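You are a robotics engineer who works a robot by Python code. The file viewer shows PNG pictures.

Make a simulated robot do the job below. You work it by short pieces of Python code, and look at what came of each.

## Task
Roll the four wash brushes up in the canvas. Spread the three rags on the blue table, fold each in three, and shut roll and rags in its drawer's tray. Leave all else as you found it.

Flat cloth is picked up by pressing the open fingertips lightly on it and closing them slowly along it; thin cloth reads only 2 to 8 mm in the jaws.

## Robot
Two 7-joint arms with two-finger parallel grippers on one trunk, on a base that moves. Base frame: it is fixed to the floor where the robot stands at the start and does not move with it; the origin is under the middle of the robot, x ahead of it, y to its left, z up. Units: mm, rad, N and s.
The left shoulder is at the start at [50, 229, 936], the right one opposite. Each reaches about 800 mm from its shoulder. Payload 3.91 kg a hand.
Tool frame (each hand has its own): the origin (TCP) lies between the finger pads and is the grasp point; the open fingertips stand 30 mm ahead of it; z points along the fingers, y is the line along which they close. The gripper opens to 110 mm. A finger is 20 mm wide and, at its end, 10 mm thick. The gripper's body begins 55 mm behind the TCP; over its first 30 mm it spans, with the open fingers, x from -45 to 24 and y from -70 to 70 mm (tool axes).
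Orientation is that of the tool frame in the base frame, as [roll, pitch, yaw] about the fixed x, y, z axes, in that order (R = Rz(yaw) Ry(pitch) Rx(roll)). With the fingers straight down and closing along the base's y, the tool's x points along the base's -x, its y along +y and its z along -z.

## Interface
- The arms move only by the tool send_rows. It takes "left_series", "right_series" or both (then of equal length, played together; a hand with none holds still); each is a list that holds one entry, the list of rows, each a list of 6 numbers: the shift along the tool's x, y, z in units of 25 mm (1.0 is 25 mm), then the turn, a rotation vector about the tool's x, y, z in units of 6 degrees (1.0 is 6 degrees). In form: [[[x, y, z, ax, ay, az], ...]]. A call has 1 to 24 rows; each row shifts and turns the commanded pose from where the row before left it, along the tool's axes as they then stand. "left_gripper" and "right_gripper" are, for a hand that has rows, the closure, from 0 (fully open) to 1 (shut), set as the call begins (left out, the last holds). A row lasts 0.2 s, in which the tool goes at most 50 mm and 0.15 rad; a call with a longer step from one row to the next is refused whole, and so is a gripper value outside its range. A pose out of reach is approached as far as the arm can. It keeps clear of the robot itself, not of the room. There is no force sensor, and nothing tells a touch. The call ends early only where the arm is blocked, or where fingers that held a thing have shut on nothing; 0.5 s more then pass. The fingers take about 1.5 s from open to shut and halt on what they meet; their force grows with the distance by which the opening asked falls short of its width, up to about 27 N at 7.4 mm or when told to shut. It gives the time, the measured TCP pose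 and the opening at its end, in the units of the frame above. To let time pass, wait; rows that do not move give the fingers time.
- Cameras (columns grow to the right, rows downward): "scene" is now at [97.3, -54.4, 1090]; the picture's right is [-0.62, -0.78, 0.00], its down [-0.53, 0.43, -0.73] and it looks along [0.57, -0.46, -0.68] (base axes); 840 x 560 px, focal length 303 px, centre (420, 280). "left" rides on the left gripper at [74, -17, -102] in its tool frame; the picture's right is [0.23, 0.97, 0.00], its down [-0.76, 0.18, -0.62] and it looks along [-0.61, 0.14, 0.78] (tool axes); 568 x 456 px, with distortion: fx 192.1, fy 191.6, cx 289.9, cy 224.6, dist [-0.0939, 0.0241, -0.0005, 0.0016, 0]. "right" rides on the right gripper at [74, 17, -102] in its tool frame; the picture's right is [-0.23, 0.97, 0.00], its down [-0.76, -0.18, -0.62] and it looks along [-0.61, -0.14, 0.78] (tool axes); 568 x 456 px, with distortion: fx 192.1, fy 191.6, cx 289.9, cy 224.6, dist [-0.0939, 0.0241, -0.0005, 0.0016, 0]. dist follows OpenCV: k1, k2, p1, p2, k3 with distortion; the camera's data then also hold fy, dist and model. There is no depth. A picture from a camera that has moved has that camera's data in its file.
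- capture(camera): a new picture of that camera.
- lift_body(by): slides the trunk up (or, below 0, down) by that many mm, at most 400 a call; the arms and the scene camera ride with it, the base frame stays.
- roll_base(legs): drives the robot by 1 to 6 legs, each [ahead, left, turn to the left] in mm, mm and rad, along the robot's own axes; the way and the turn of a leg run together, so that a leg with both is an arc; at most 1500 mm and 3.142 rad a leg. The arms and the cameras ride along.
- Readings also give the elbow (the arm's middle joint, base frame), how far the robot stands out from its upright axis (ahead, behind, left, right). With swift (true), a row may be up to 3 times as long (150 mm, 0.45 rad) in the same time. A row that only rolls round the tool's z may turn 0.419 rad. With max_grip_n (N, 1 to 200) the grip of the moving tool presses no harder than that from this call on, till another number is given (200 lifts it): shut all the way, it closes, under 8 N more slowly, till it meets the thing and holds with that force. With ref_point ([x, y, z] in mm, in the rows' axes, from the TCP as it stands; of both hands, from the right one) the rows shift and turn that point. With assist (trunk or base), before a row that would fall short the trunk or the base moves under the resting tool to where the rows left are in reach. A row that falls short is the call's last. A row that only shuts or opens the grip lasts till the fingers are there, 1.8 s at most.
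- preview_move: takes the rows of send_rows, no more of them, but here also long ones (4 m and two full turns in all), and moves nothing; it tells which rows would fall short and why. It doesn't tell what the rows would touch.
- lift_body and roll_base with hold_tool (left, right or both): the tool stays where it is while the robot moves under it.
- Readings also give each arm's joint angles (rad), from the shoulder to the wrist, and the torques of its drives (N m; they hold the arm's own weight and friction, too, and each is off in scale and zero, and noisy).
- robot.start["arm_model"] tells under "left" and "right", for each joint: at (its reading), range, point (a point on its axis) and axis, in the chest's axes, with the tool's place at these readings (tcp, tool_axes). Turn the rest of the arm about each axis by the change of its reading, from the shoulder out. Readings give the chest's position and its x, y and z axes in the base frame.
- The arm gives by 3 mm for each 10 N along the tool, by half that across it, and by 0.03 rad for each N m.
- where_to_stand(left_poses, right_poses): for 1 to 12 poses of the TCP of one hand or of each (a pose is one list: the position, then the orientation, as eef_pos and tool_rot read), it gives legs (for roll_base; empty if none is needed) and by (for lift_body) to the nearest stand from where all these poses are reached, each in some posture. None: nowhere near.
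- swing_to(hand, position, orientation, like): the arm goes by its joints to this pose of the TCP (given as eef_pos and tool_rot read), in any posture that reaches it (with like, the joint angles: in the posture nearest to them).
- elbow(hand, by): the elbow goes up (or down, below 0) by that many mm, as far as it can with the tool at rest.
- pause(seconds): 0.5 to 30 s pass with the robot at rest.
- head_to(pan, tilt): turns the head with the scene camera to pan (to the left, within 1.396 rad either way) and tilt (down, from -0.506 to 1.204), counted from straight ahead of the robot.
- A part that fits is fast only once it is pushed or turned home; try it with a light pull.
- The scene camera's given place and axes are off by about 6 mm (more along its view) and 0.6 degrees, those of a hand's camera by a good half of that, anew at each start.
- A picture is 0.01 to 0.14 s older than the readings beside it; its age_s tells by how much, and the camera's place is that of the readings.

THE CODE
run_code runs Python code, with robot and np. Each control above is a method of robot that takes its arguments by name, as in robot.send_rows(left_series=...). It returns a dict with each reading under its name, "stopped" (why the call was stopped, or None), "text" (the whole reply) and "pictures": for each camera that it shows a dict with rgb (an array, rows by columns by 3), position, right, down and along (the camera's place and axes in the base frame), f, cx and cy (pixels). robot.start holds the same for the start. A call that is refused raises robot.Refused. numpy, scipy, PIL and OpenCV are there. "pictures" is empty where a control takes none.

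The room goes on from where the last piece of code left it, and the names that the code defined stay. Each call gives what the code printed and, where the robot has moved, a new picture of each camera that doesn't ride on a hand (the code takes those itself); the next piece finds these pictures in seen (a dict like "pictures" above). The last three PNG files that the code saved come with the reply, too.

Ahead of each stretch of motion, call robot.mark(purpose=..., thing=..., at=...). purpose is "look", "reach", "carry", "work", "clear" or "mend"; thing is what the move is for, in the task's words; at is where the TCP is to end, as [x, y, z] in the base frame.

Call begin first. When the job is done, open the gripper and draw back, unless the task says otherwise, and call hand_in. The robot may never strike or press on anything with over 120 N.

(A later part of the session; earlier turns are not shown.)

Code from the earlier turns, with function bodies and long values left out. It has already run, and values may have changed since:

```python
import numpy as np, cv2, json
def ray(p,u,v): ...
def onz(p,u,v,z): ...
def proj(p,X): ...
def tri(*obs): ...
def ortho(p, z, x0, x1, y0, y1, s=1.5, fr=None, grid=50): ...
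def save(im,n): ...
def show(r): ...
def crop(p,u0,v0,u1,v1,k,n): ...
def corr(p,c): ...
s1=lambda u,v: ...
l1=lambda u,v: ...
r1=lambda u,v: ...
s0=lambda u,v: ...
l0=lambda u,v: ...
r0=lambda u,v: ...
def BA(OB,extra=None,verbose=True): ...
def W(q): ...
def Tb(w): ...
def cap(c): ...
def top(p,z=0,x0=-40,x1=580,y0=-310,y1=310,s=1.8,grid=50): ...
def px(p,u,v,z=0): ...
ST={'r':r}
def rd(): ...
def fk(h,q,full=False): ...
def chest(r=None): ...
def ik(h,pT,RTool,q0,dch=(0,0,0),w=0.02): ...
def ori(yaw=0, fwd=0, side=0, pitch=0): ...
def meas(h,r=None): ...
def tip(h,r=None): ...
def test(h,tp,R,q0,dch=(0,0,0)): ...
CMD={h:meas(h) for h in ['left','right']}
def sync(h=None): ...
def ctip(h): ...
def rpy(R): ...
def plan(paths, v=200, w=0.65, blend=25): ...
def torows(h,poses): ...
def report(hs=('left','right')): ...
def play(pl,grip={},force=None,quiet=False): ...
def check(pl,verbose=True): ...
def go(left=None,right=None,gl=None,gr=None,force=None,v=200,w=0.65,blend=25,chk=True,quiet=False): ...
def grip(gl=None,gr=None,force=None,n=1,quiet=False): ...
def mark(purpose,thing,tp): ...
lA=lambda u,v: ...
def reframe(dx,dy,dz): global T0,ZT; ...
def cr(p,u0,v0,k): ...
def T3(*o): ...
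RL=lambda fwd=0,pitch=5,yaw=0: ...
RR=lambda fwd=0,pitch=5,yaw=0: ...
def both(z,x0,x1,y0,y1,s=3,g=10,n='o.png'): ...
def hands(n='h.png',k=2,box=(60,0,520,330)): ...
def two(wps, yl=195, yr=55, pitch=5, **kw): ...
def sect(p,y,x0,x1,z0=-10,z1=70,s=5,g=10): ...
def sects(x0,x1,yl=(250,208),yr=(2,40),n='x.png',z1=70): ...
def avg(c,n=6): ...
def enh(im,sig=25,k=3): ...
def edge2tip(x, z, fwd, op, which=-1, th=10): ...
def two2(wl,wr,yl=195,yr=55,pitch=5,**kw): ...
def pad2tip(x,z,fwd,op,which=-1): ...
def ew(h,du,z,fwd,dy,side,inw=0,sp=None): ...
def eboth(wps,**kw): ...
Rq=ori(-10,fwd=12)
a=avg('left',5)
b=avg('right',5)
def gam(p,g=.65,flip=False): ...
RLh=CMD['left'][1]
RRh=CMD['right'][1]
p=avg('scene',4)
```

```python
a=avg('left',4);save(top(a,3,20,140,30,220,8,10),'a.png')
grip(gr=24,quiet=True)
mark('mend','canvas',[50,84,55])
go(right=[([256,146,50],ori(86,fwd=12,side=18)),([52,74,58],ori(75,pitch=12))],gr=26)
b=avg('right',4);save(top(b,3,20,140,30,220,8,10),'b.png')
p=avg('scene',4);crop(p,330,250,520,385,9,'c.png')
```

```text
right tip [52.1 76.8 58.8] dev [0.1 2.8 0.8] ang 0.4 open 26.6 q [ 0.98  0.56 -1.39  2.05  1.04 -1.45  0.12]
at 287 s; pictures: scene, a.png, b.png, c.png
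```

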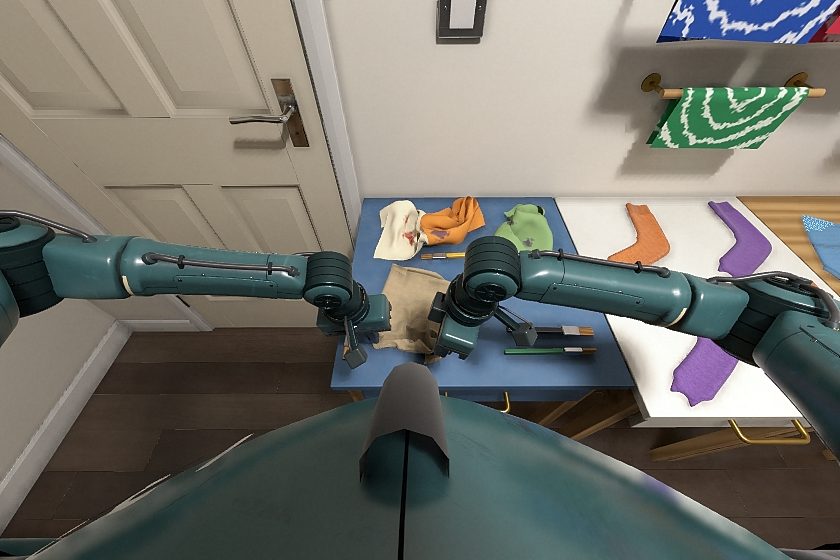

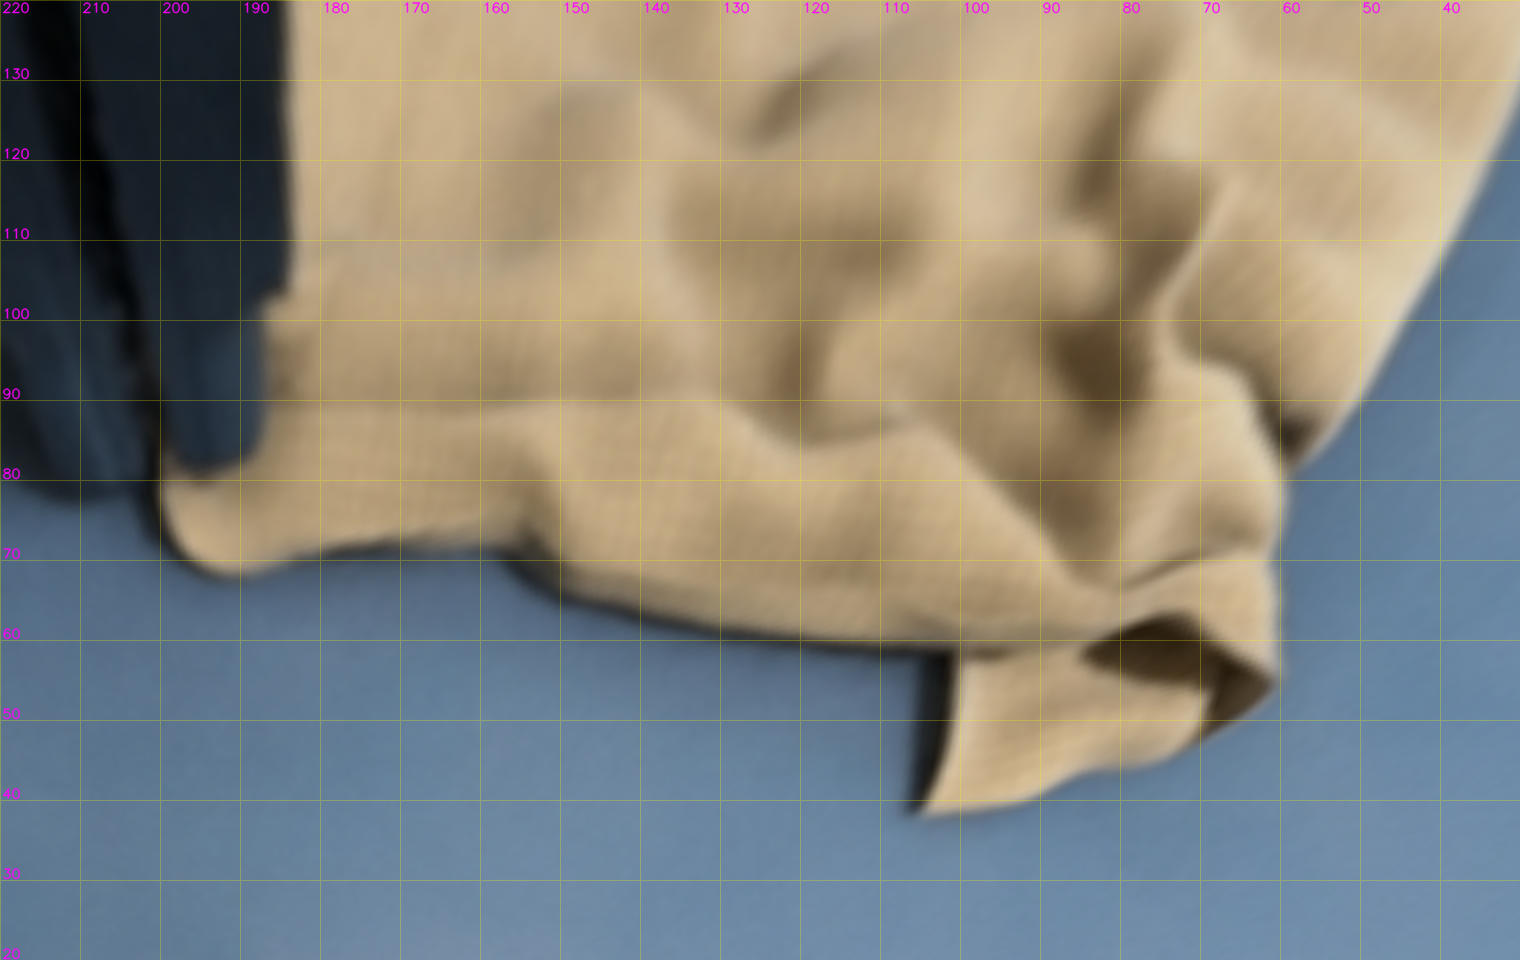

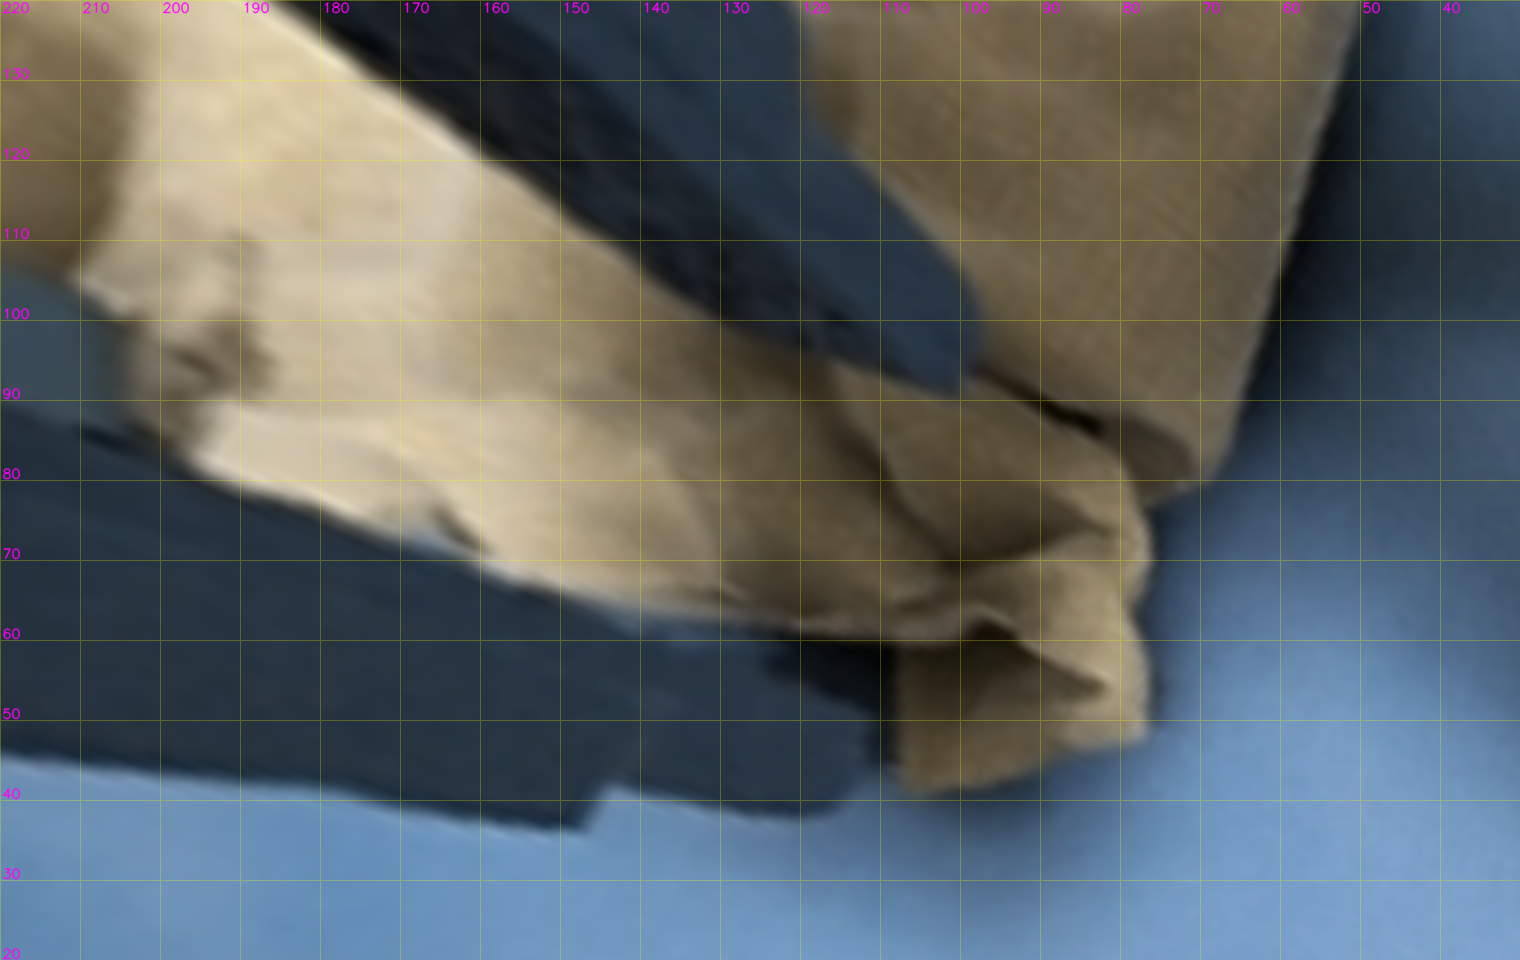

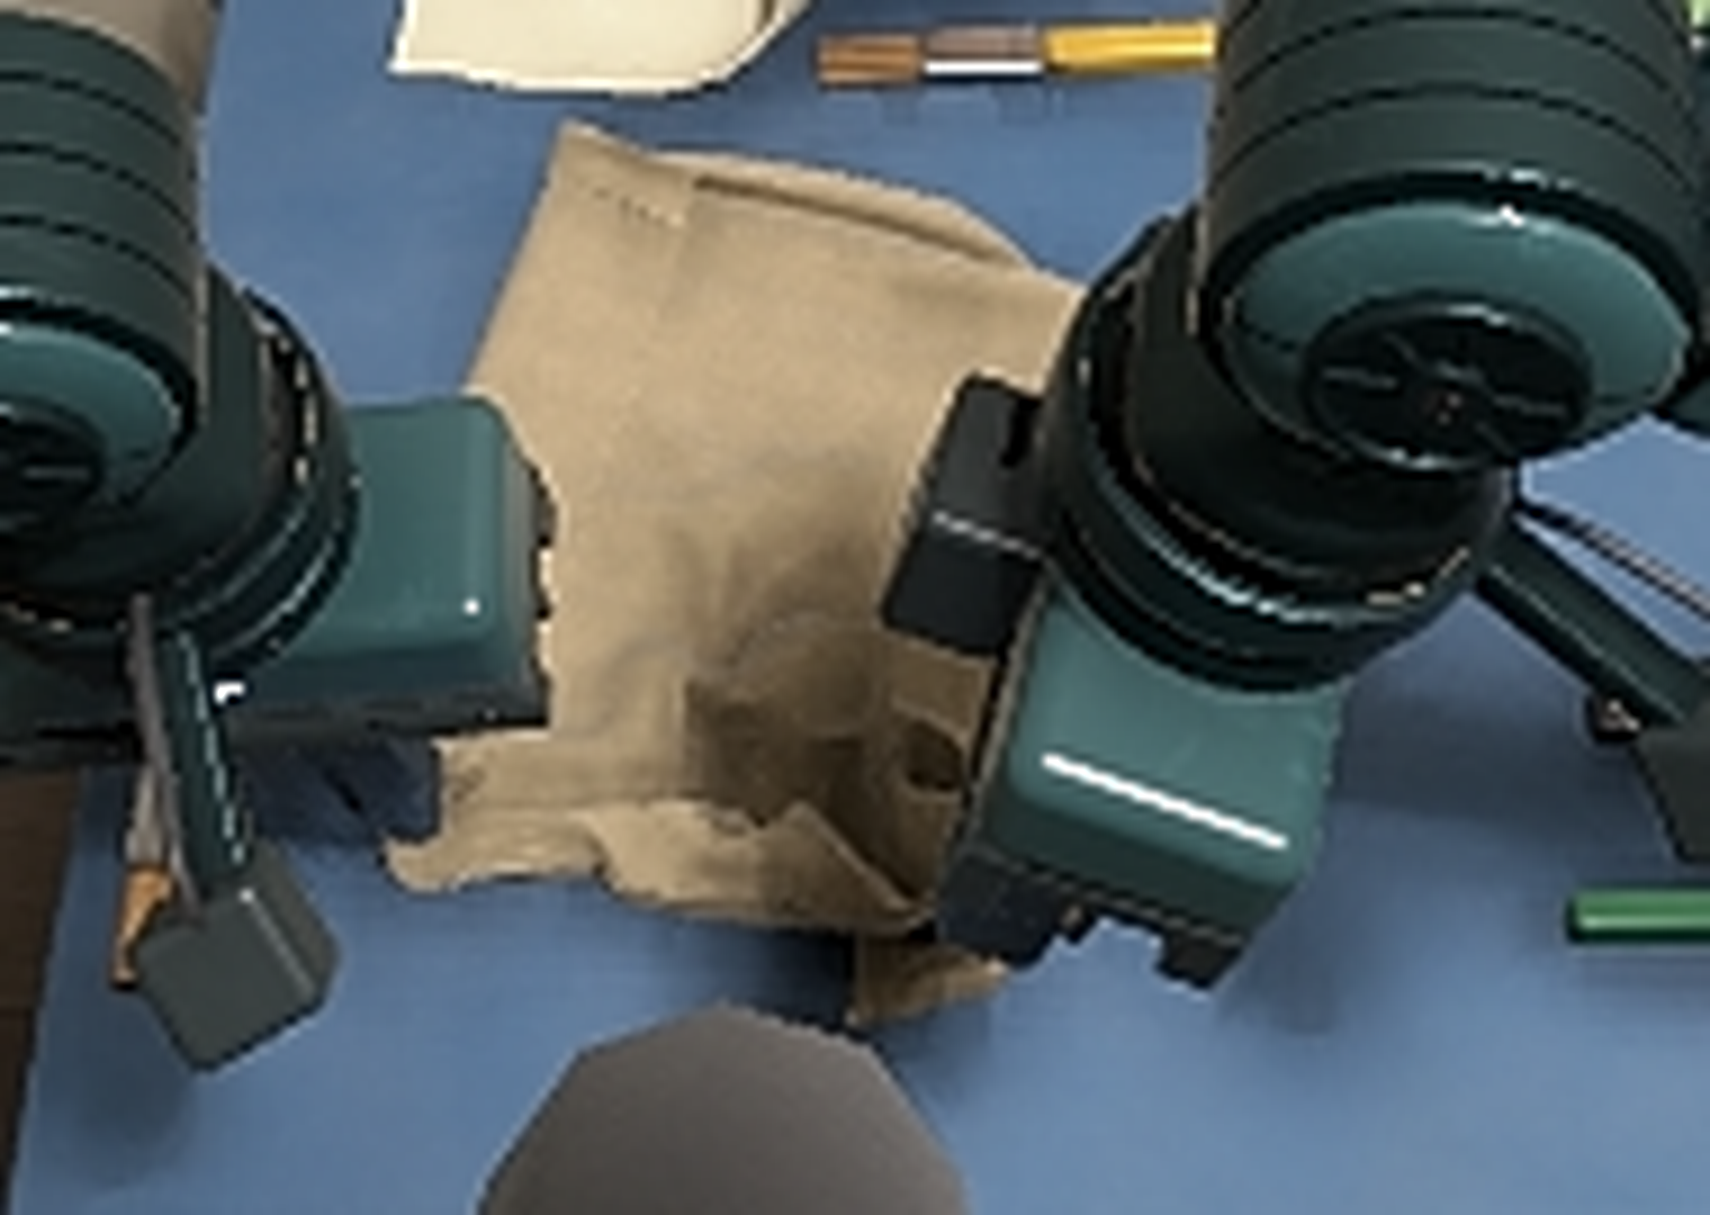

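```python
Rw=ori(0,pitch=0)
go(left=[([88,200,10],ori(-55,fwd=3,side=-22)),([88,200,10],ori(-55,fwd=3,side=-22))],right=[([47,86,40],Rw),([47,87,-0.5],Rw,70)],gr=22)
grip(gr=0,force=20)
hands('h0.png')
RLh=ori(-45,fwd=10,side=-20);RRh=ori(10,fwd=10,side=20)
go(left=[([95,202,50],RLh),([120,205,130],RLh)],right=[([62,75,50],ori(5,fwd=5,side=10)),([120,30,130],RRh)],v=80)
p=avg('scene',4);crop(gam(p),300,220,520,385,8,'c.png')
```

```text
left tip [ 88.2 201.7  10.3] dev [0.2 1.7 0.3] ang 0.2 open 3.0 q [ 1.36  0.73 -1.96  1.92  1.28 -0.75  0.31]
  right tip [47.2 89.7  3.5] dev [0.2 2.7 4. ] ang 0.2 open 21.5 q [ 0.78  0.34 -1.3   1.83  0.84 -1.7   1.34]
  right tip [47.3 91.   3.5] dev [0.3 4.  4. ] ang 0.3 open 1.9 q [ 0.78  0.34 -1.3   1.83  0.84 -1.7   1.34]
  left tip [119.5 201.6 131.8] dev [-0.5 -3.4  1.8] ang 0.9 open 2.2 q [ 1.58  0.8  -1.83  2.07  1.38 -0.95  0.56]
  right tip [118.5  38.2 132.1] dev [-1.5  8.2  2.1] ang 1.5 open 2.6 q [ 0.87  0.69 -1.    2.07  1.12 -1.47  1.  ]
at 294 s; pictures: scene, h0.png, c.png
```

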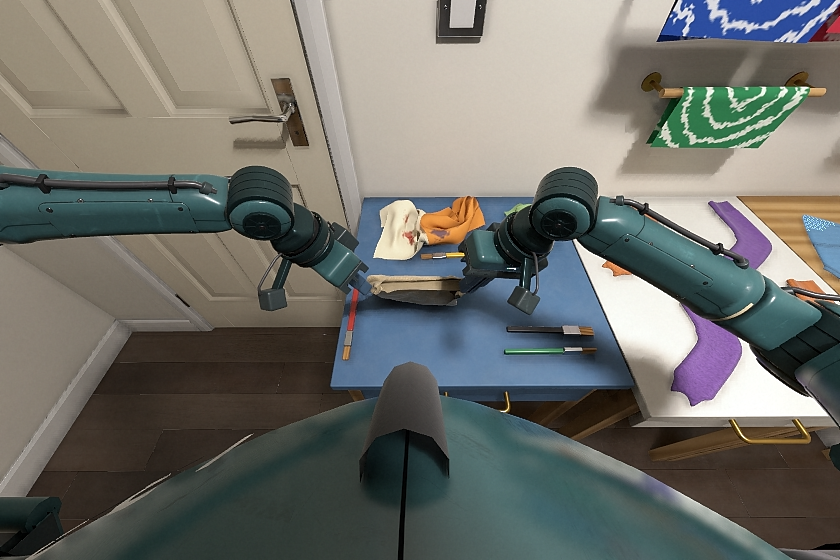

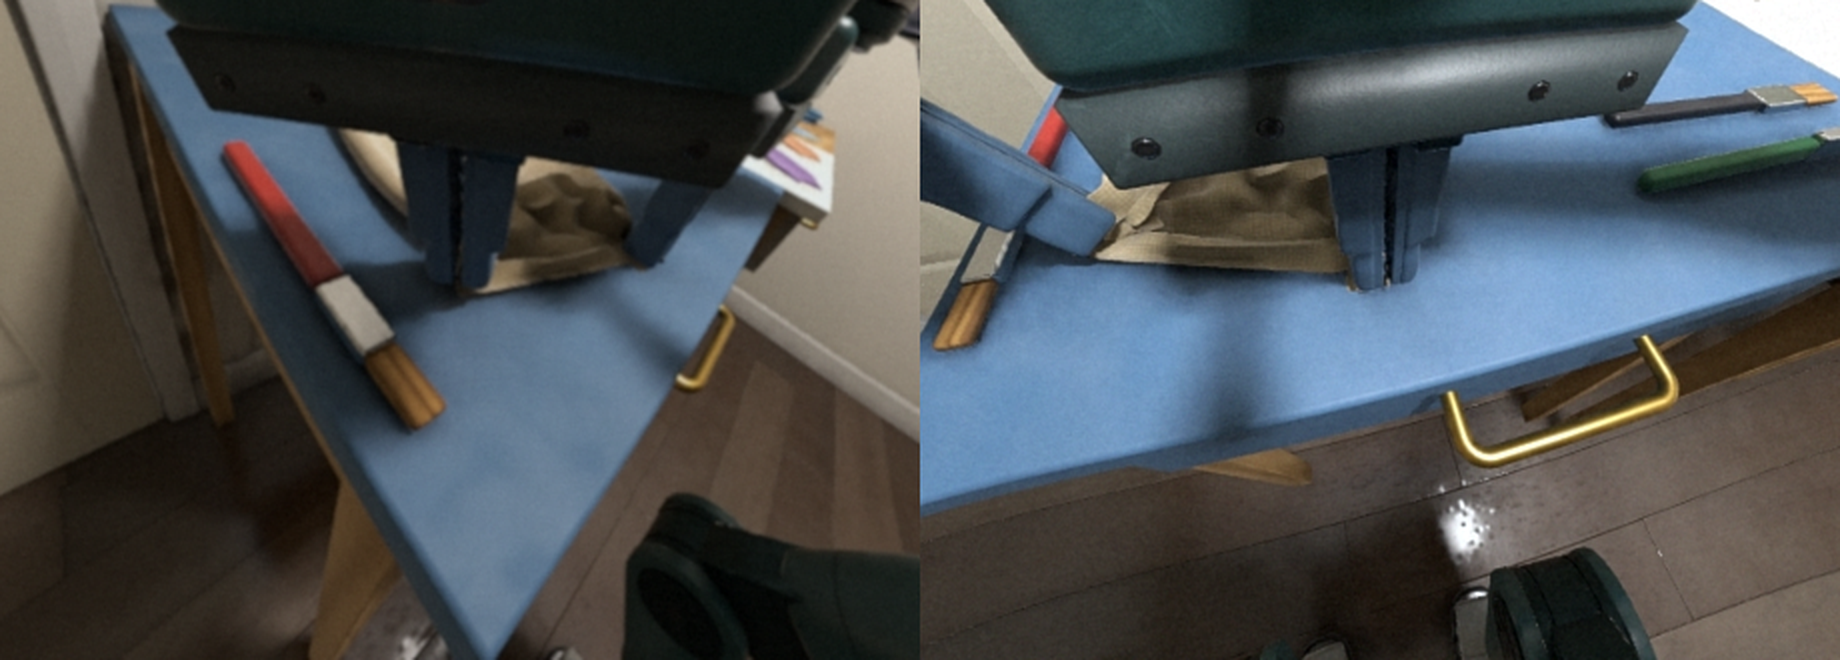

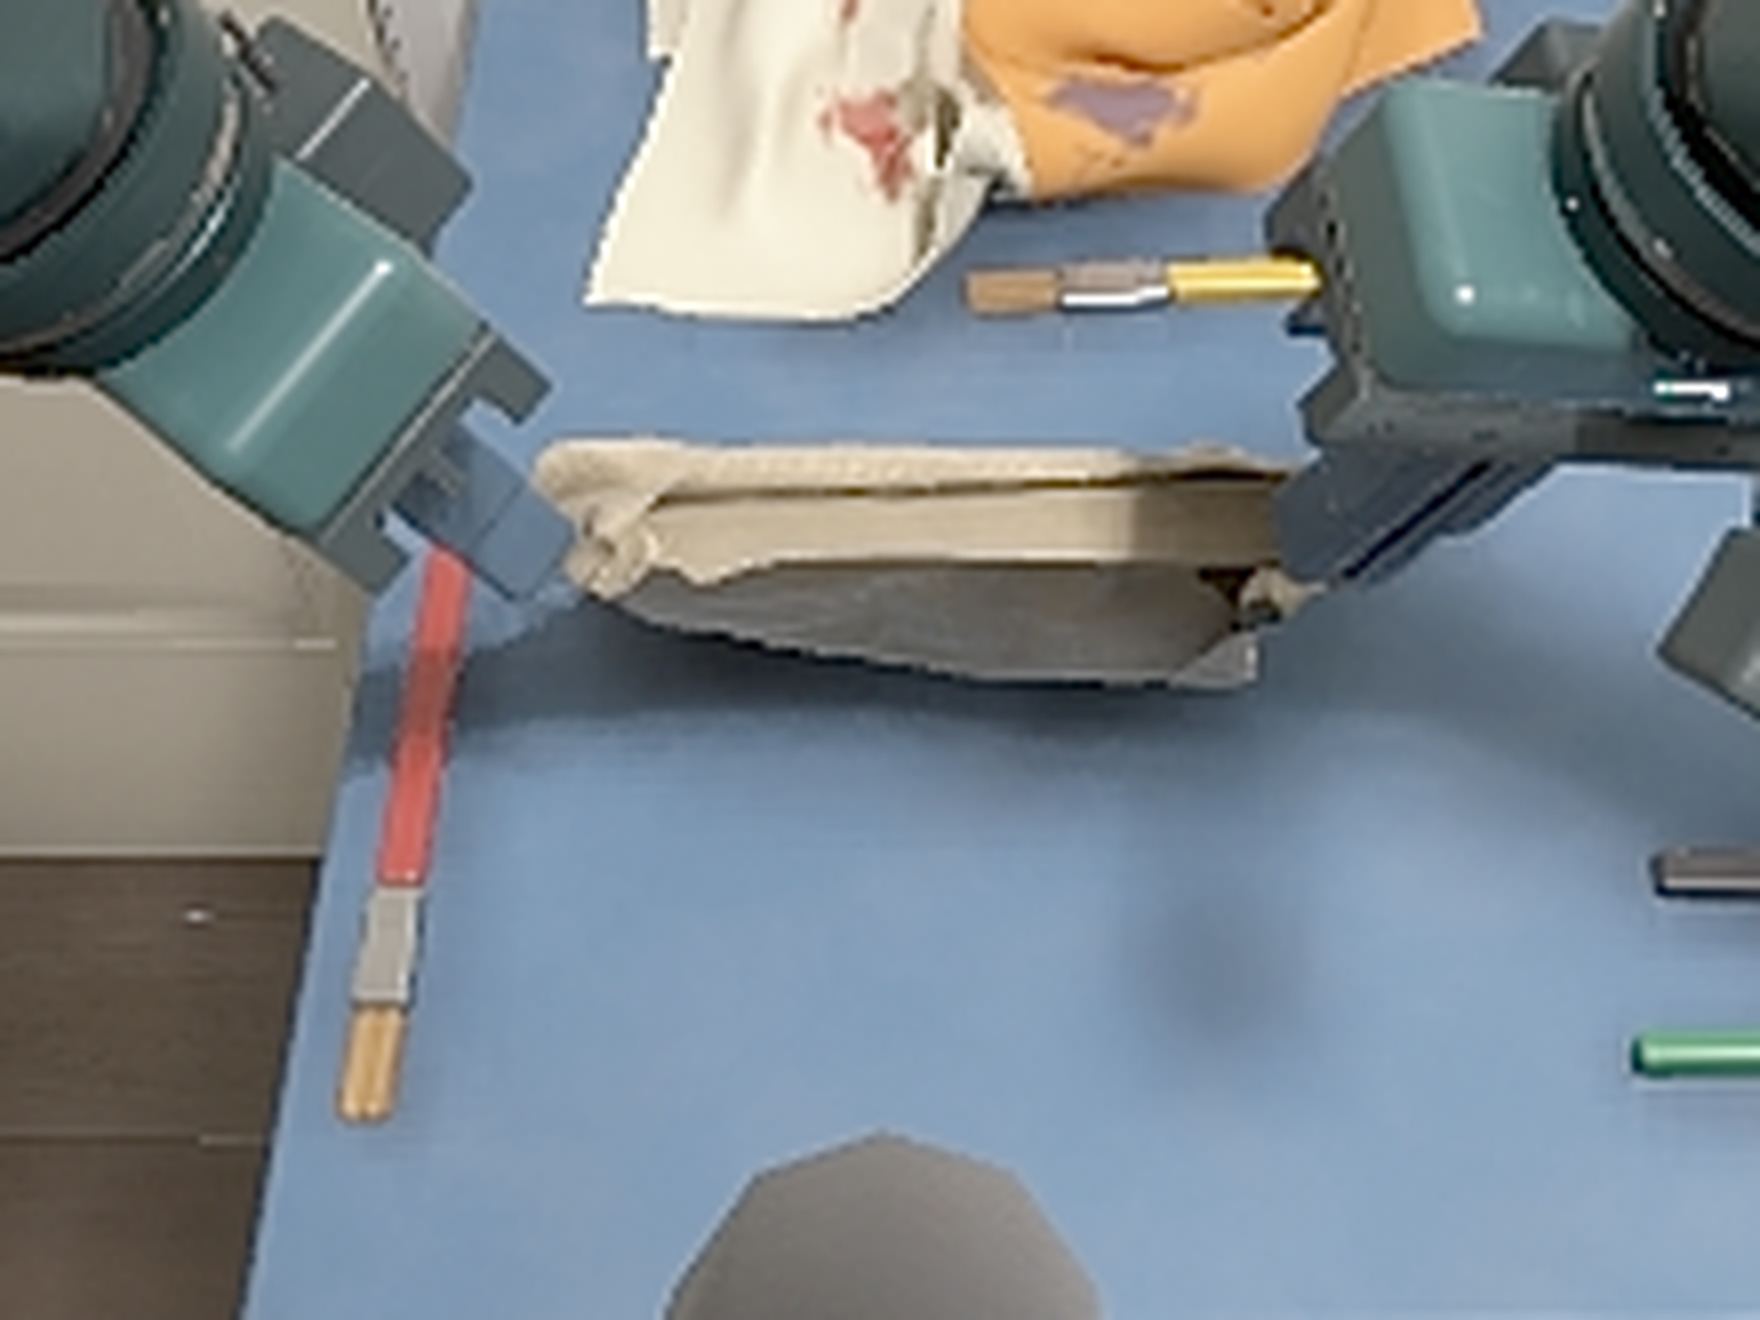

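```python
a=avg('left',5);b=avg('right',5)
crop(gam(a,.75,True),220,190,480,380,7,'a.png');crop(gam(b,.75,True),40,170,330,380,6,'b.png')
print(ST['r']['left_joint torques'],ST['r']['right_joint torques'])
```

```text
[10.45, 4.79, 3.95, -1.05, -0.64, -1.85, 0.2] [12.11, 6.04, 6.01, 0.1, -1.12, -1.95, 0.2]
at 294 s; pictures: a.png, b.png
```

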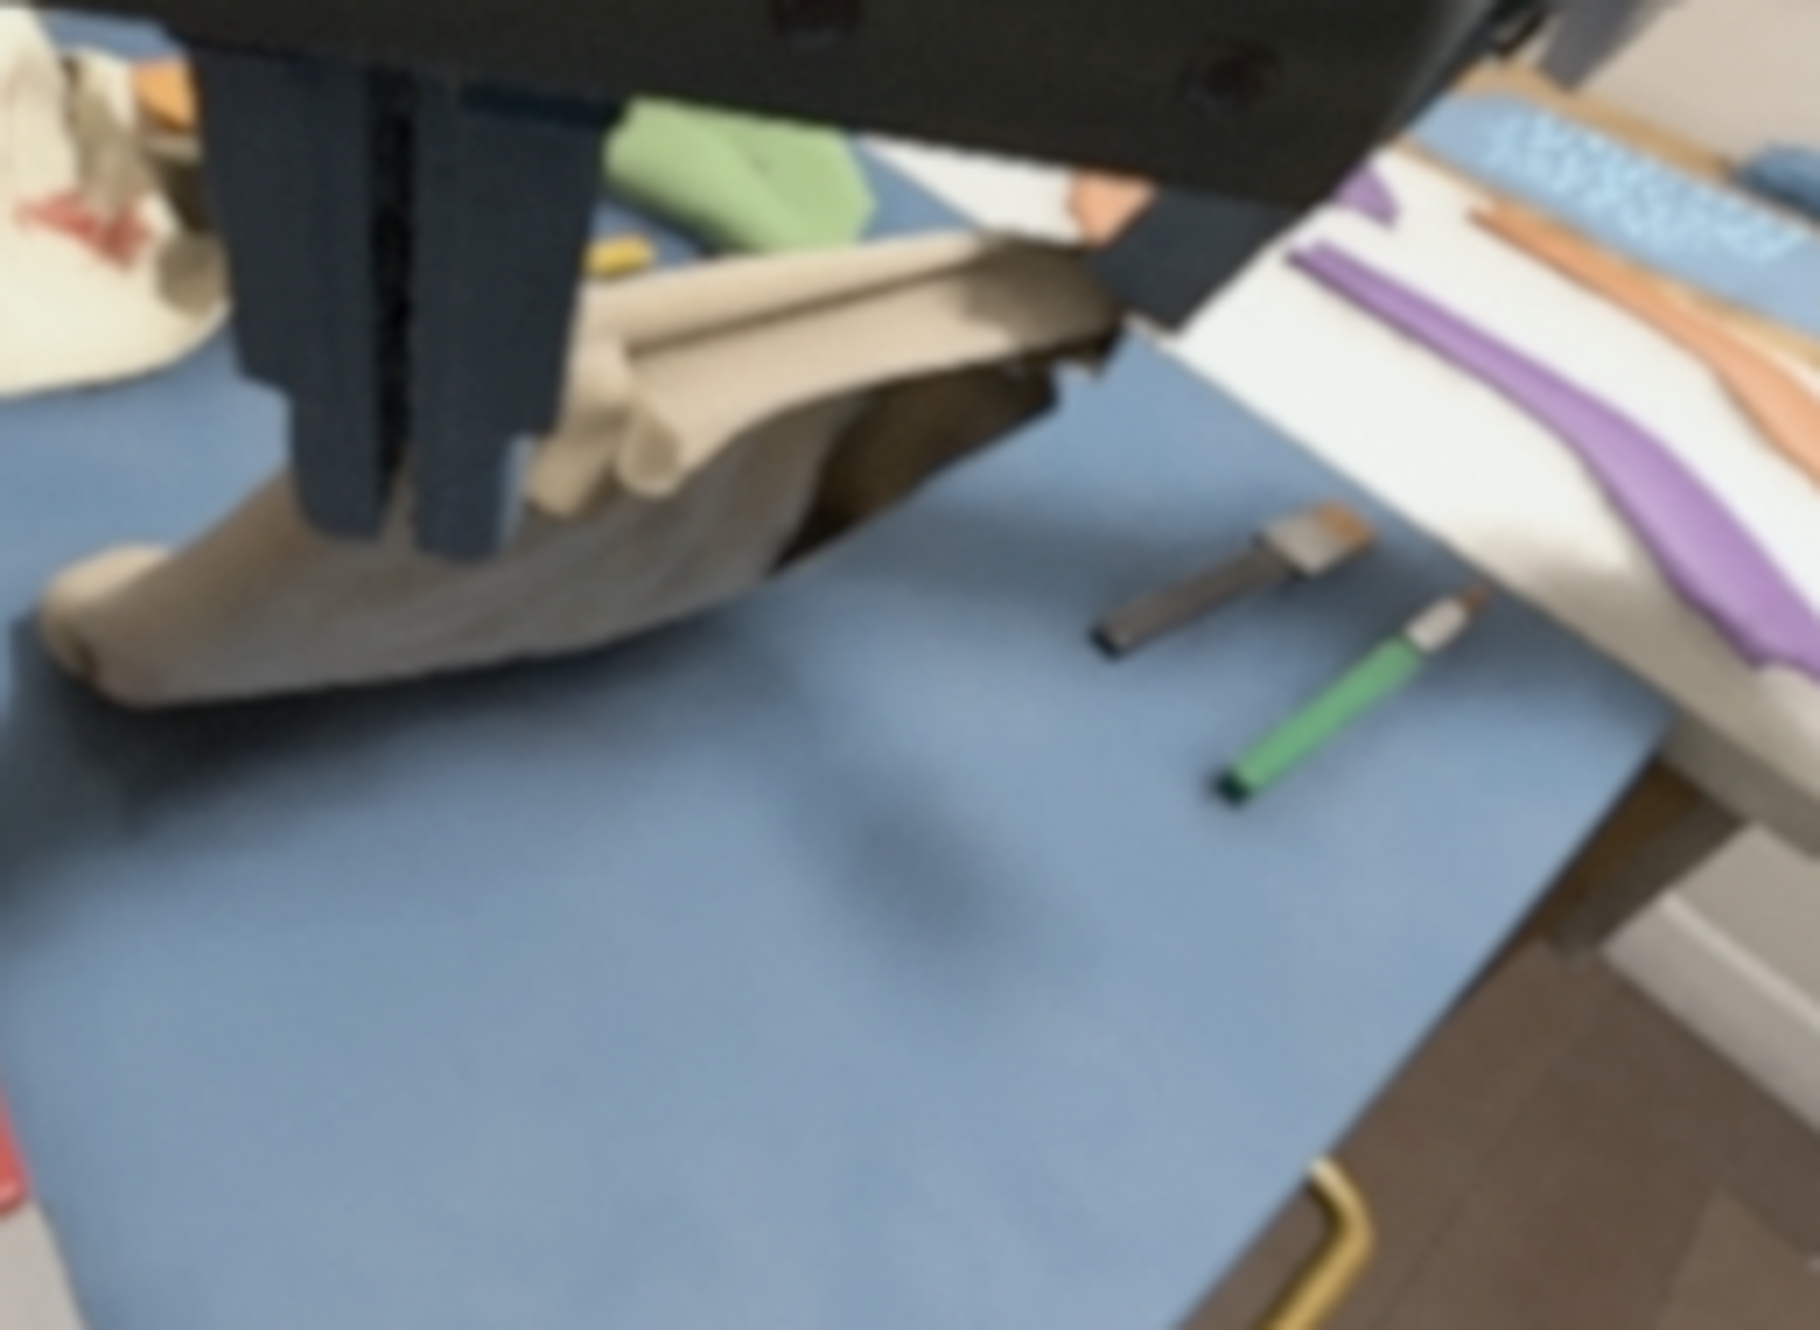

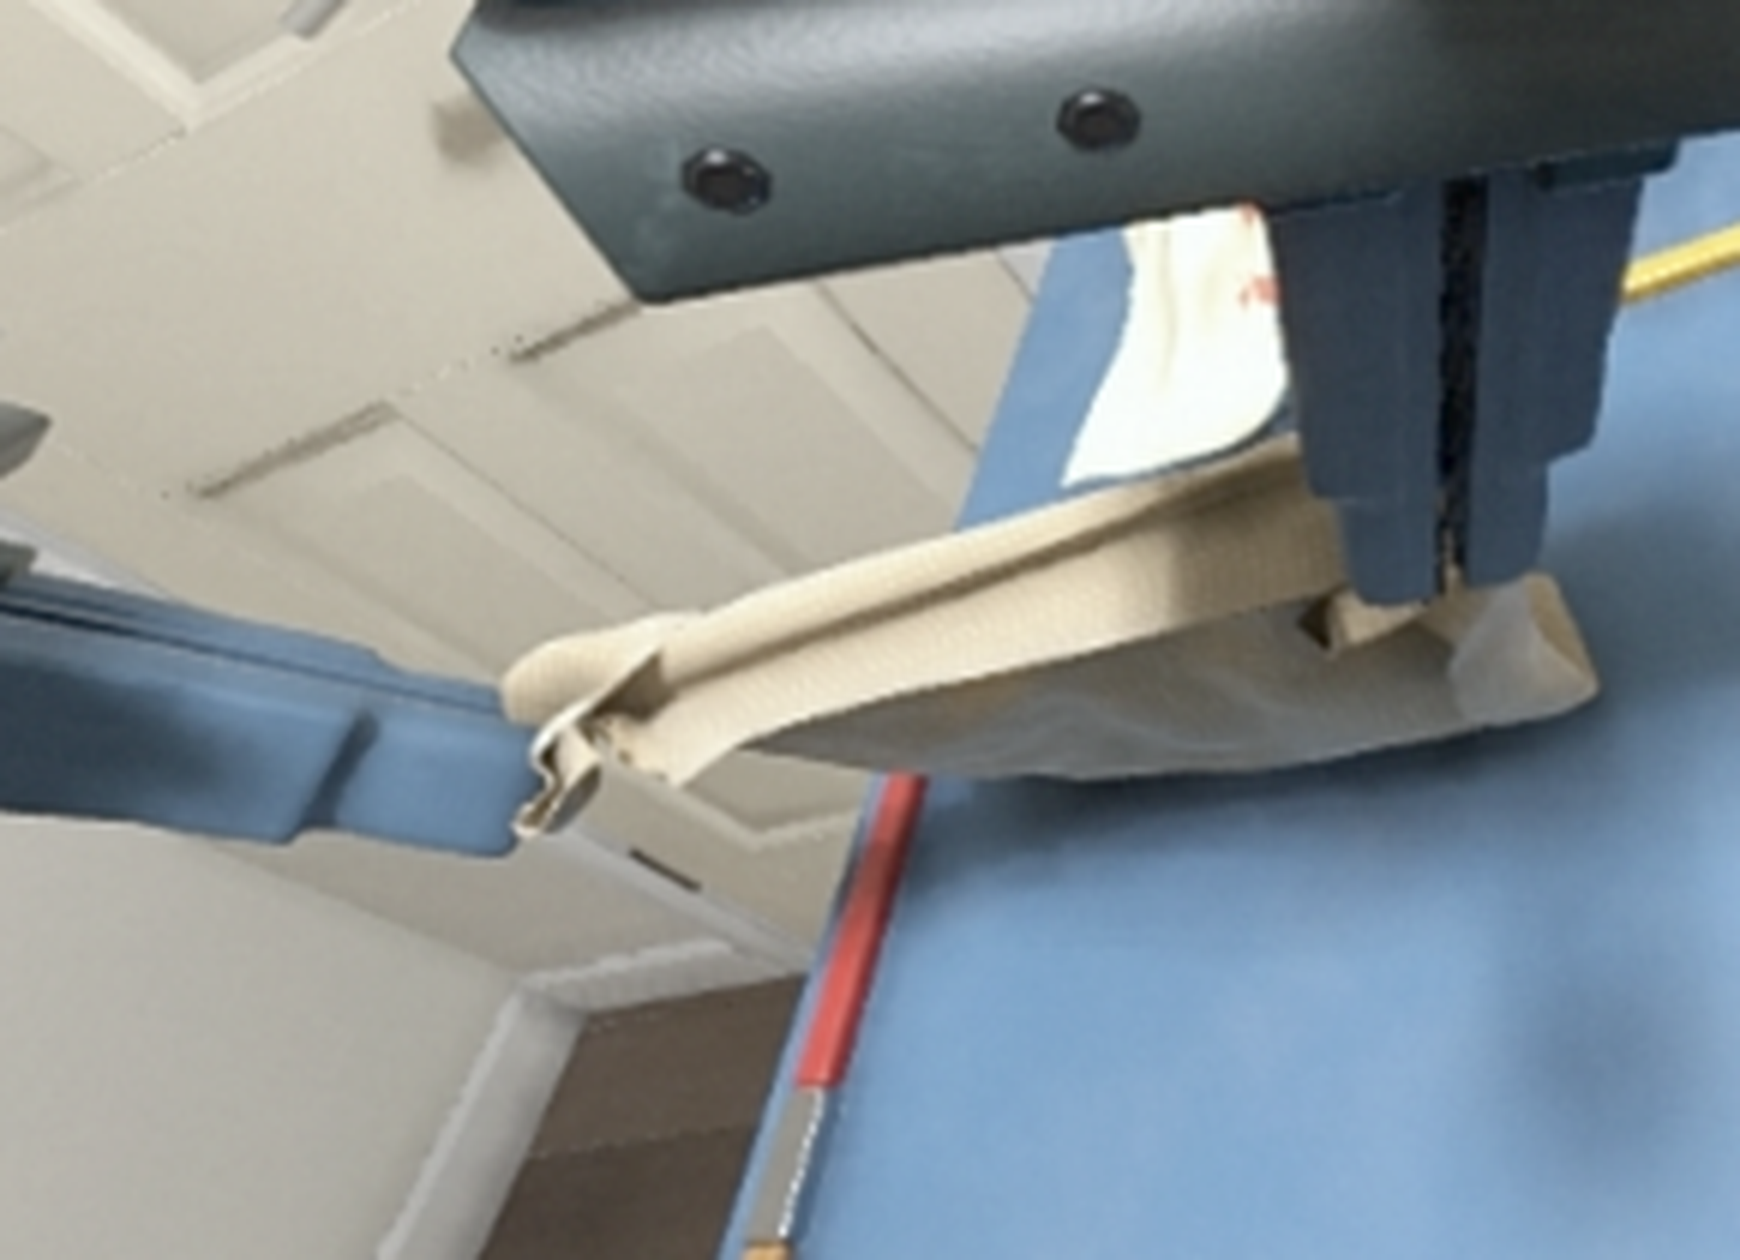

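```python
mark('mend','canvas',[45,185,8])
go(left=[([95,192,85],ori(-45,fwd=6,side=-18)),([45,185,8],ori(-45,fwd=0,side=-15))],right=[([95,32,85],ori(8,fwd=6,side=15)),([45,25,9],ori(5,fwd=0,side=10))],v=120)
grip(gl=24,quiet=True)
go(left=[([42,196,30],ori(-45,fwd=0,side=-15)),([50,215,70],ori(-45,fwd=0,side=-10))])
p=avg('scene',4);crop(p,330,250,520,385,9,'c.png')
a=avg('left',4);b=avg('right',4)
save(top(a,3,10,150,60,250,8,10),'a.png');save(top(b,3,10,150,-20,170,8,10),'b.png')
```

```text
left tip [ 45.8 184.9   9.6] dev [ 0.8 -0.1  1.6] ang 0.6 open 1.9 q [ 1.36  0.64 -1.98  2.    1.19 -0.91  0.68]
  right tip [44.7 29.2 10.9] dev [-0.3  4.2  1.9] ang 0.4 open 2.2 q [ 0.7   0.65 -1.19  2.02  0.94 -1.5   1.12]
  left tip [ 50.  216.5  71.7] dev [0.  1.5 1.7] ang 0.3 open 23.7 q [ 1.51  0.72 -1.92  2.12  1.34 -1.09  0.65]
at 298 s; pictures: scene, c.png, a.png, b.png
```

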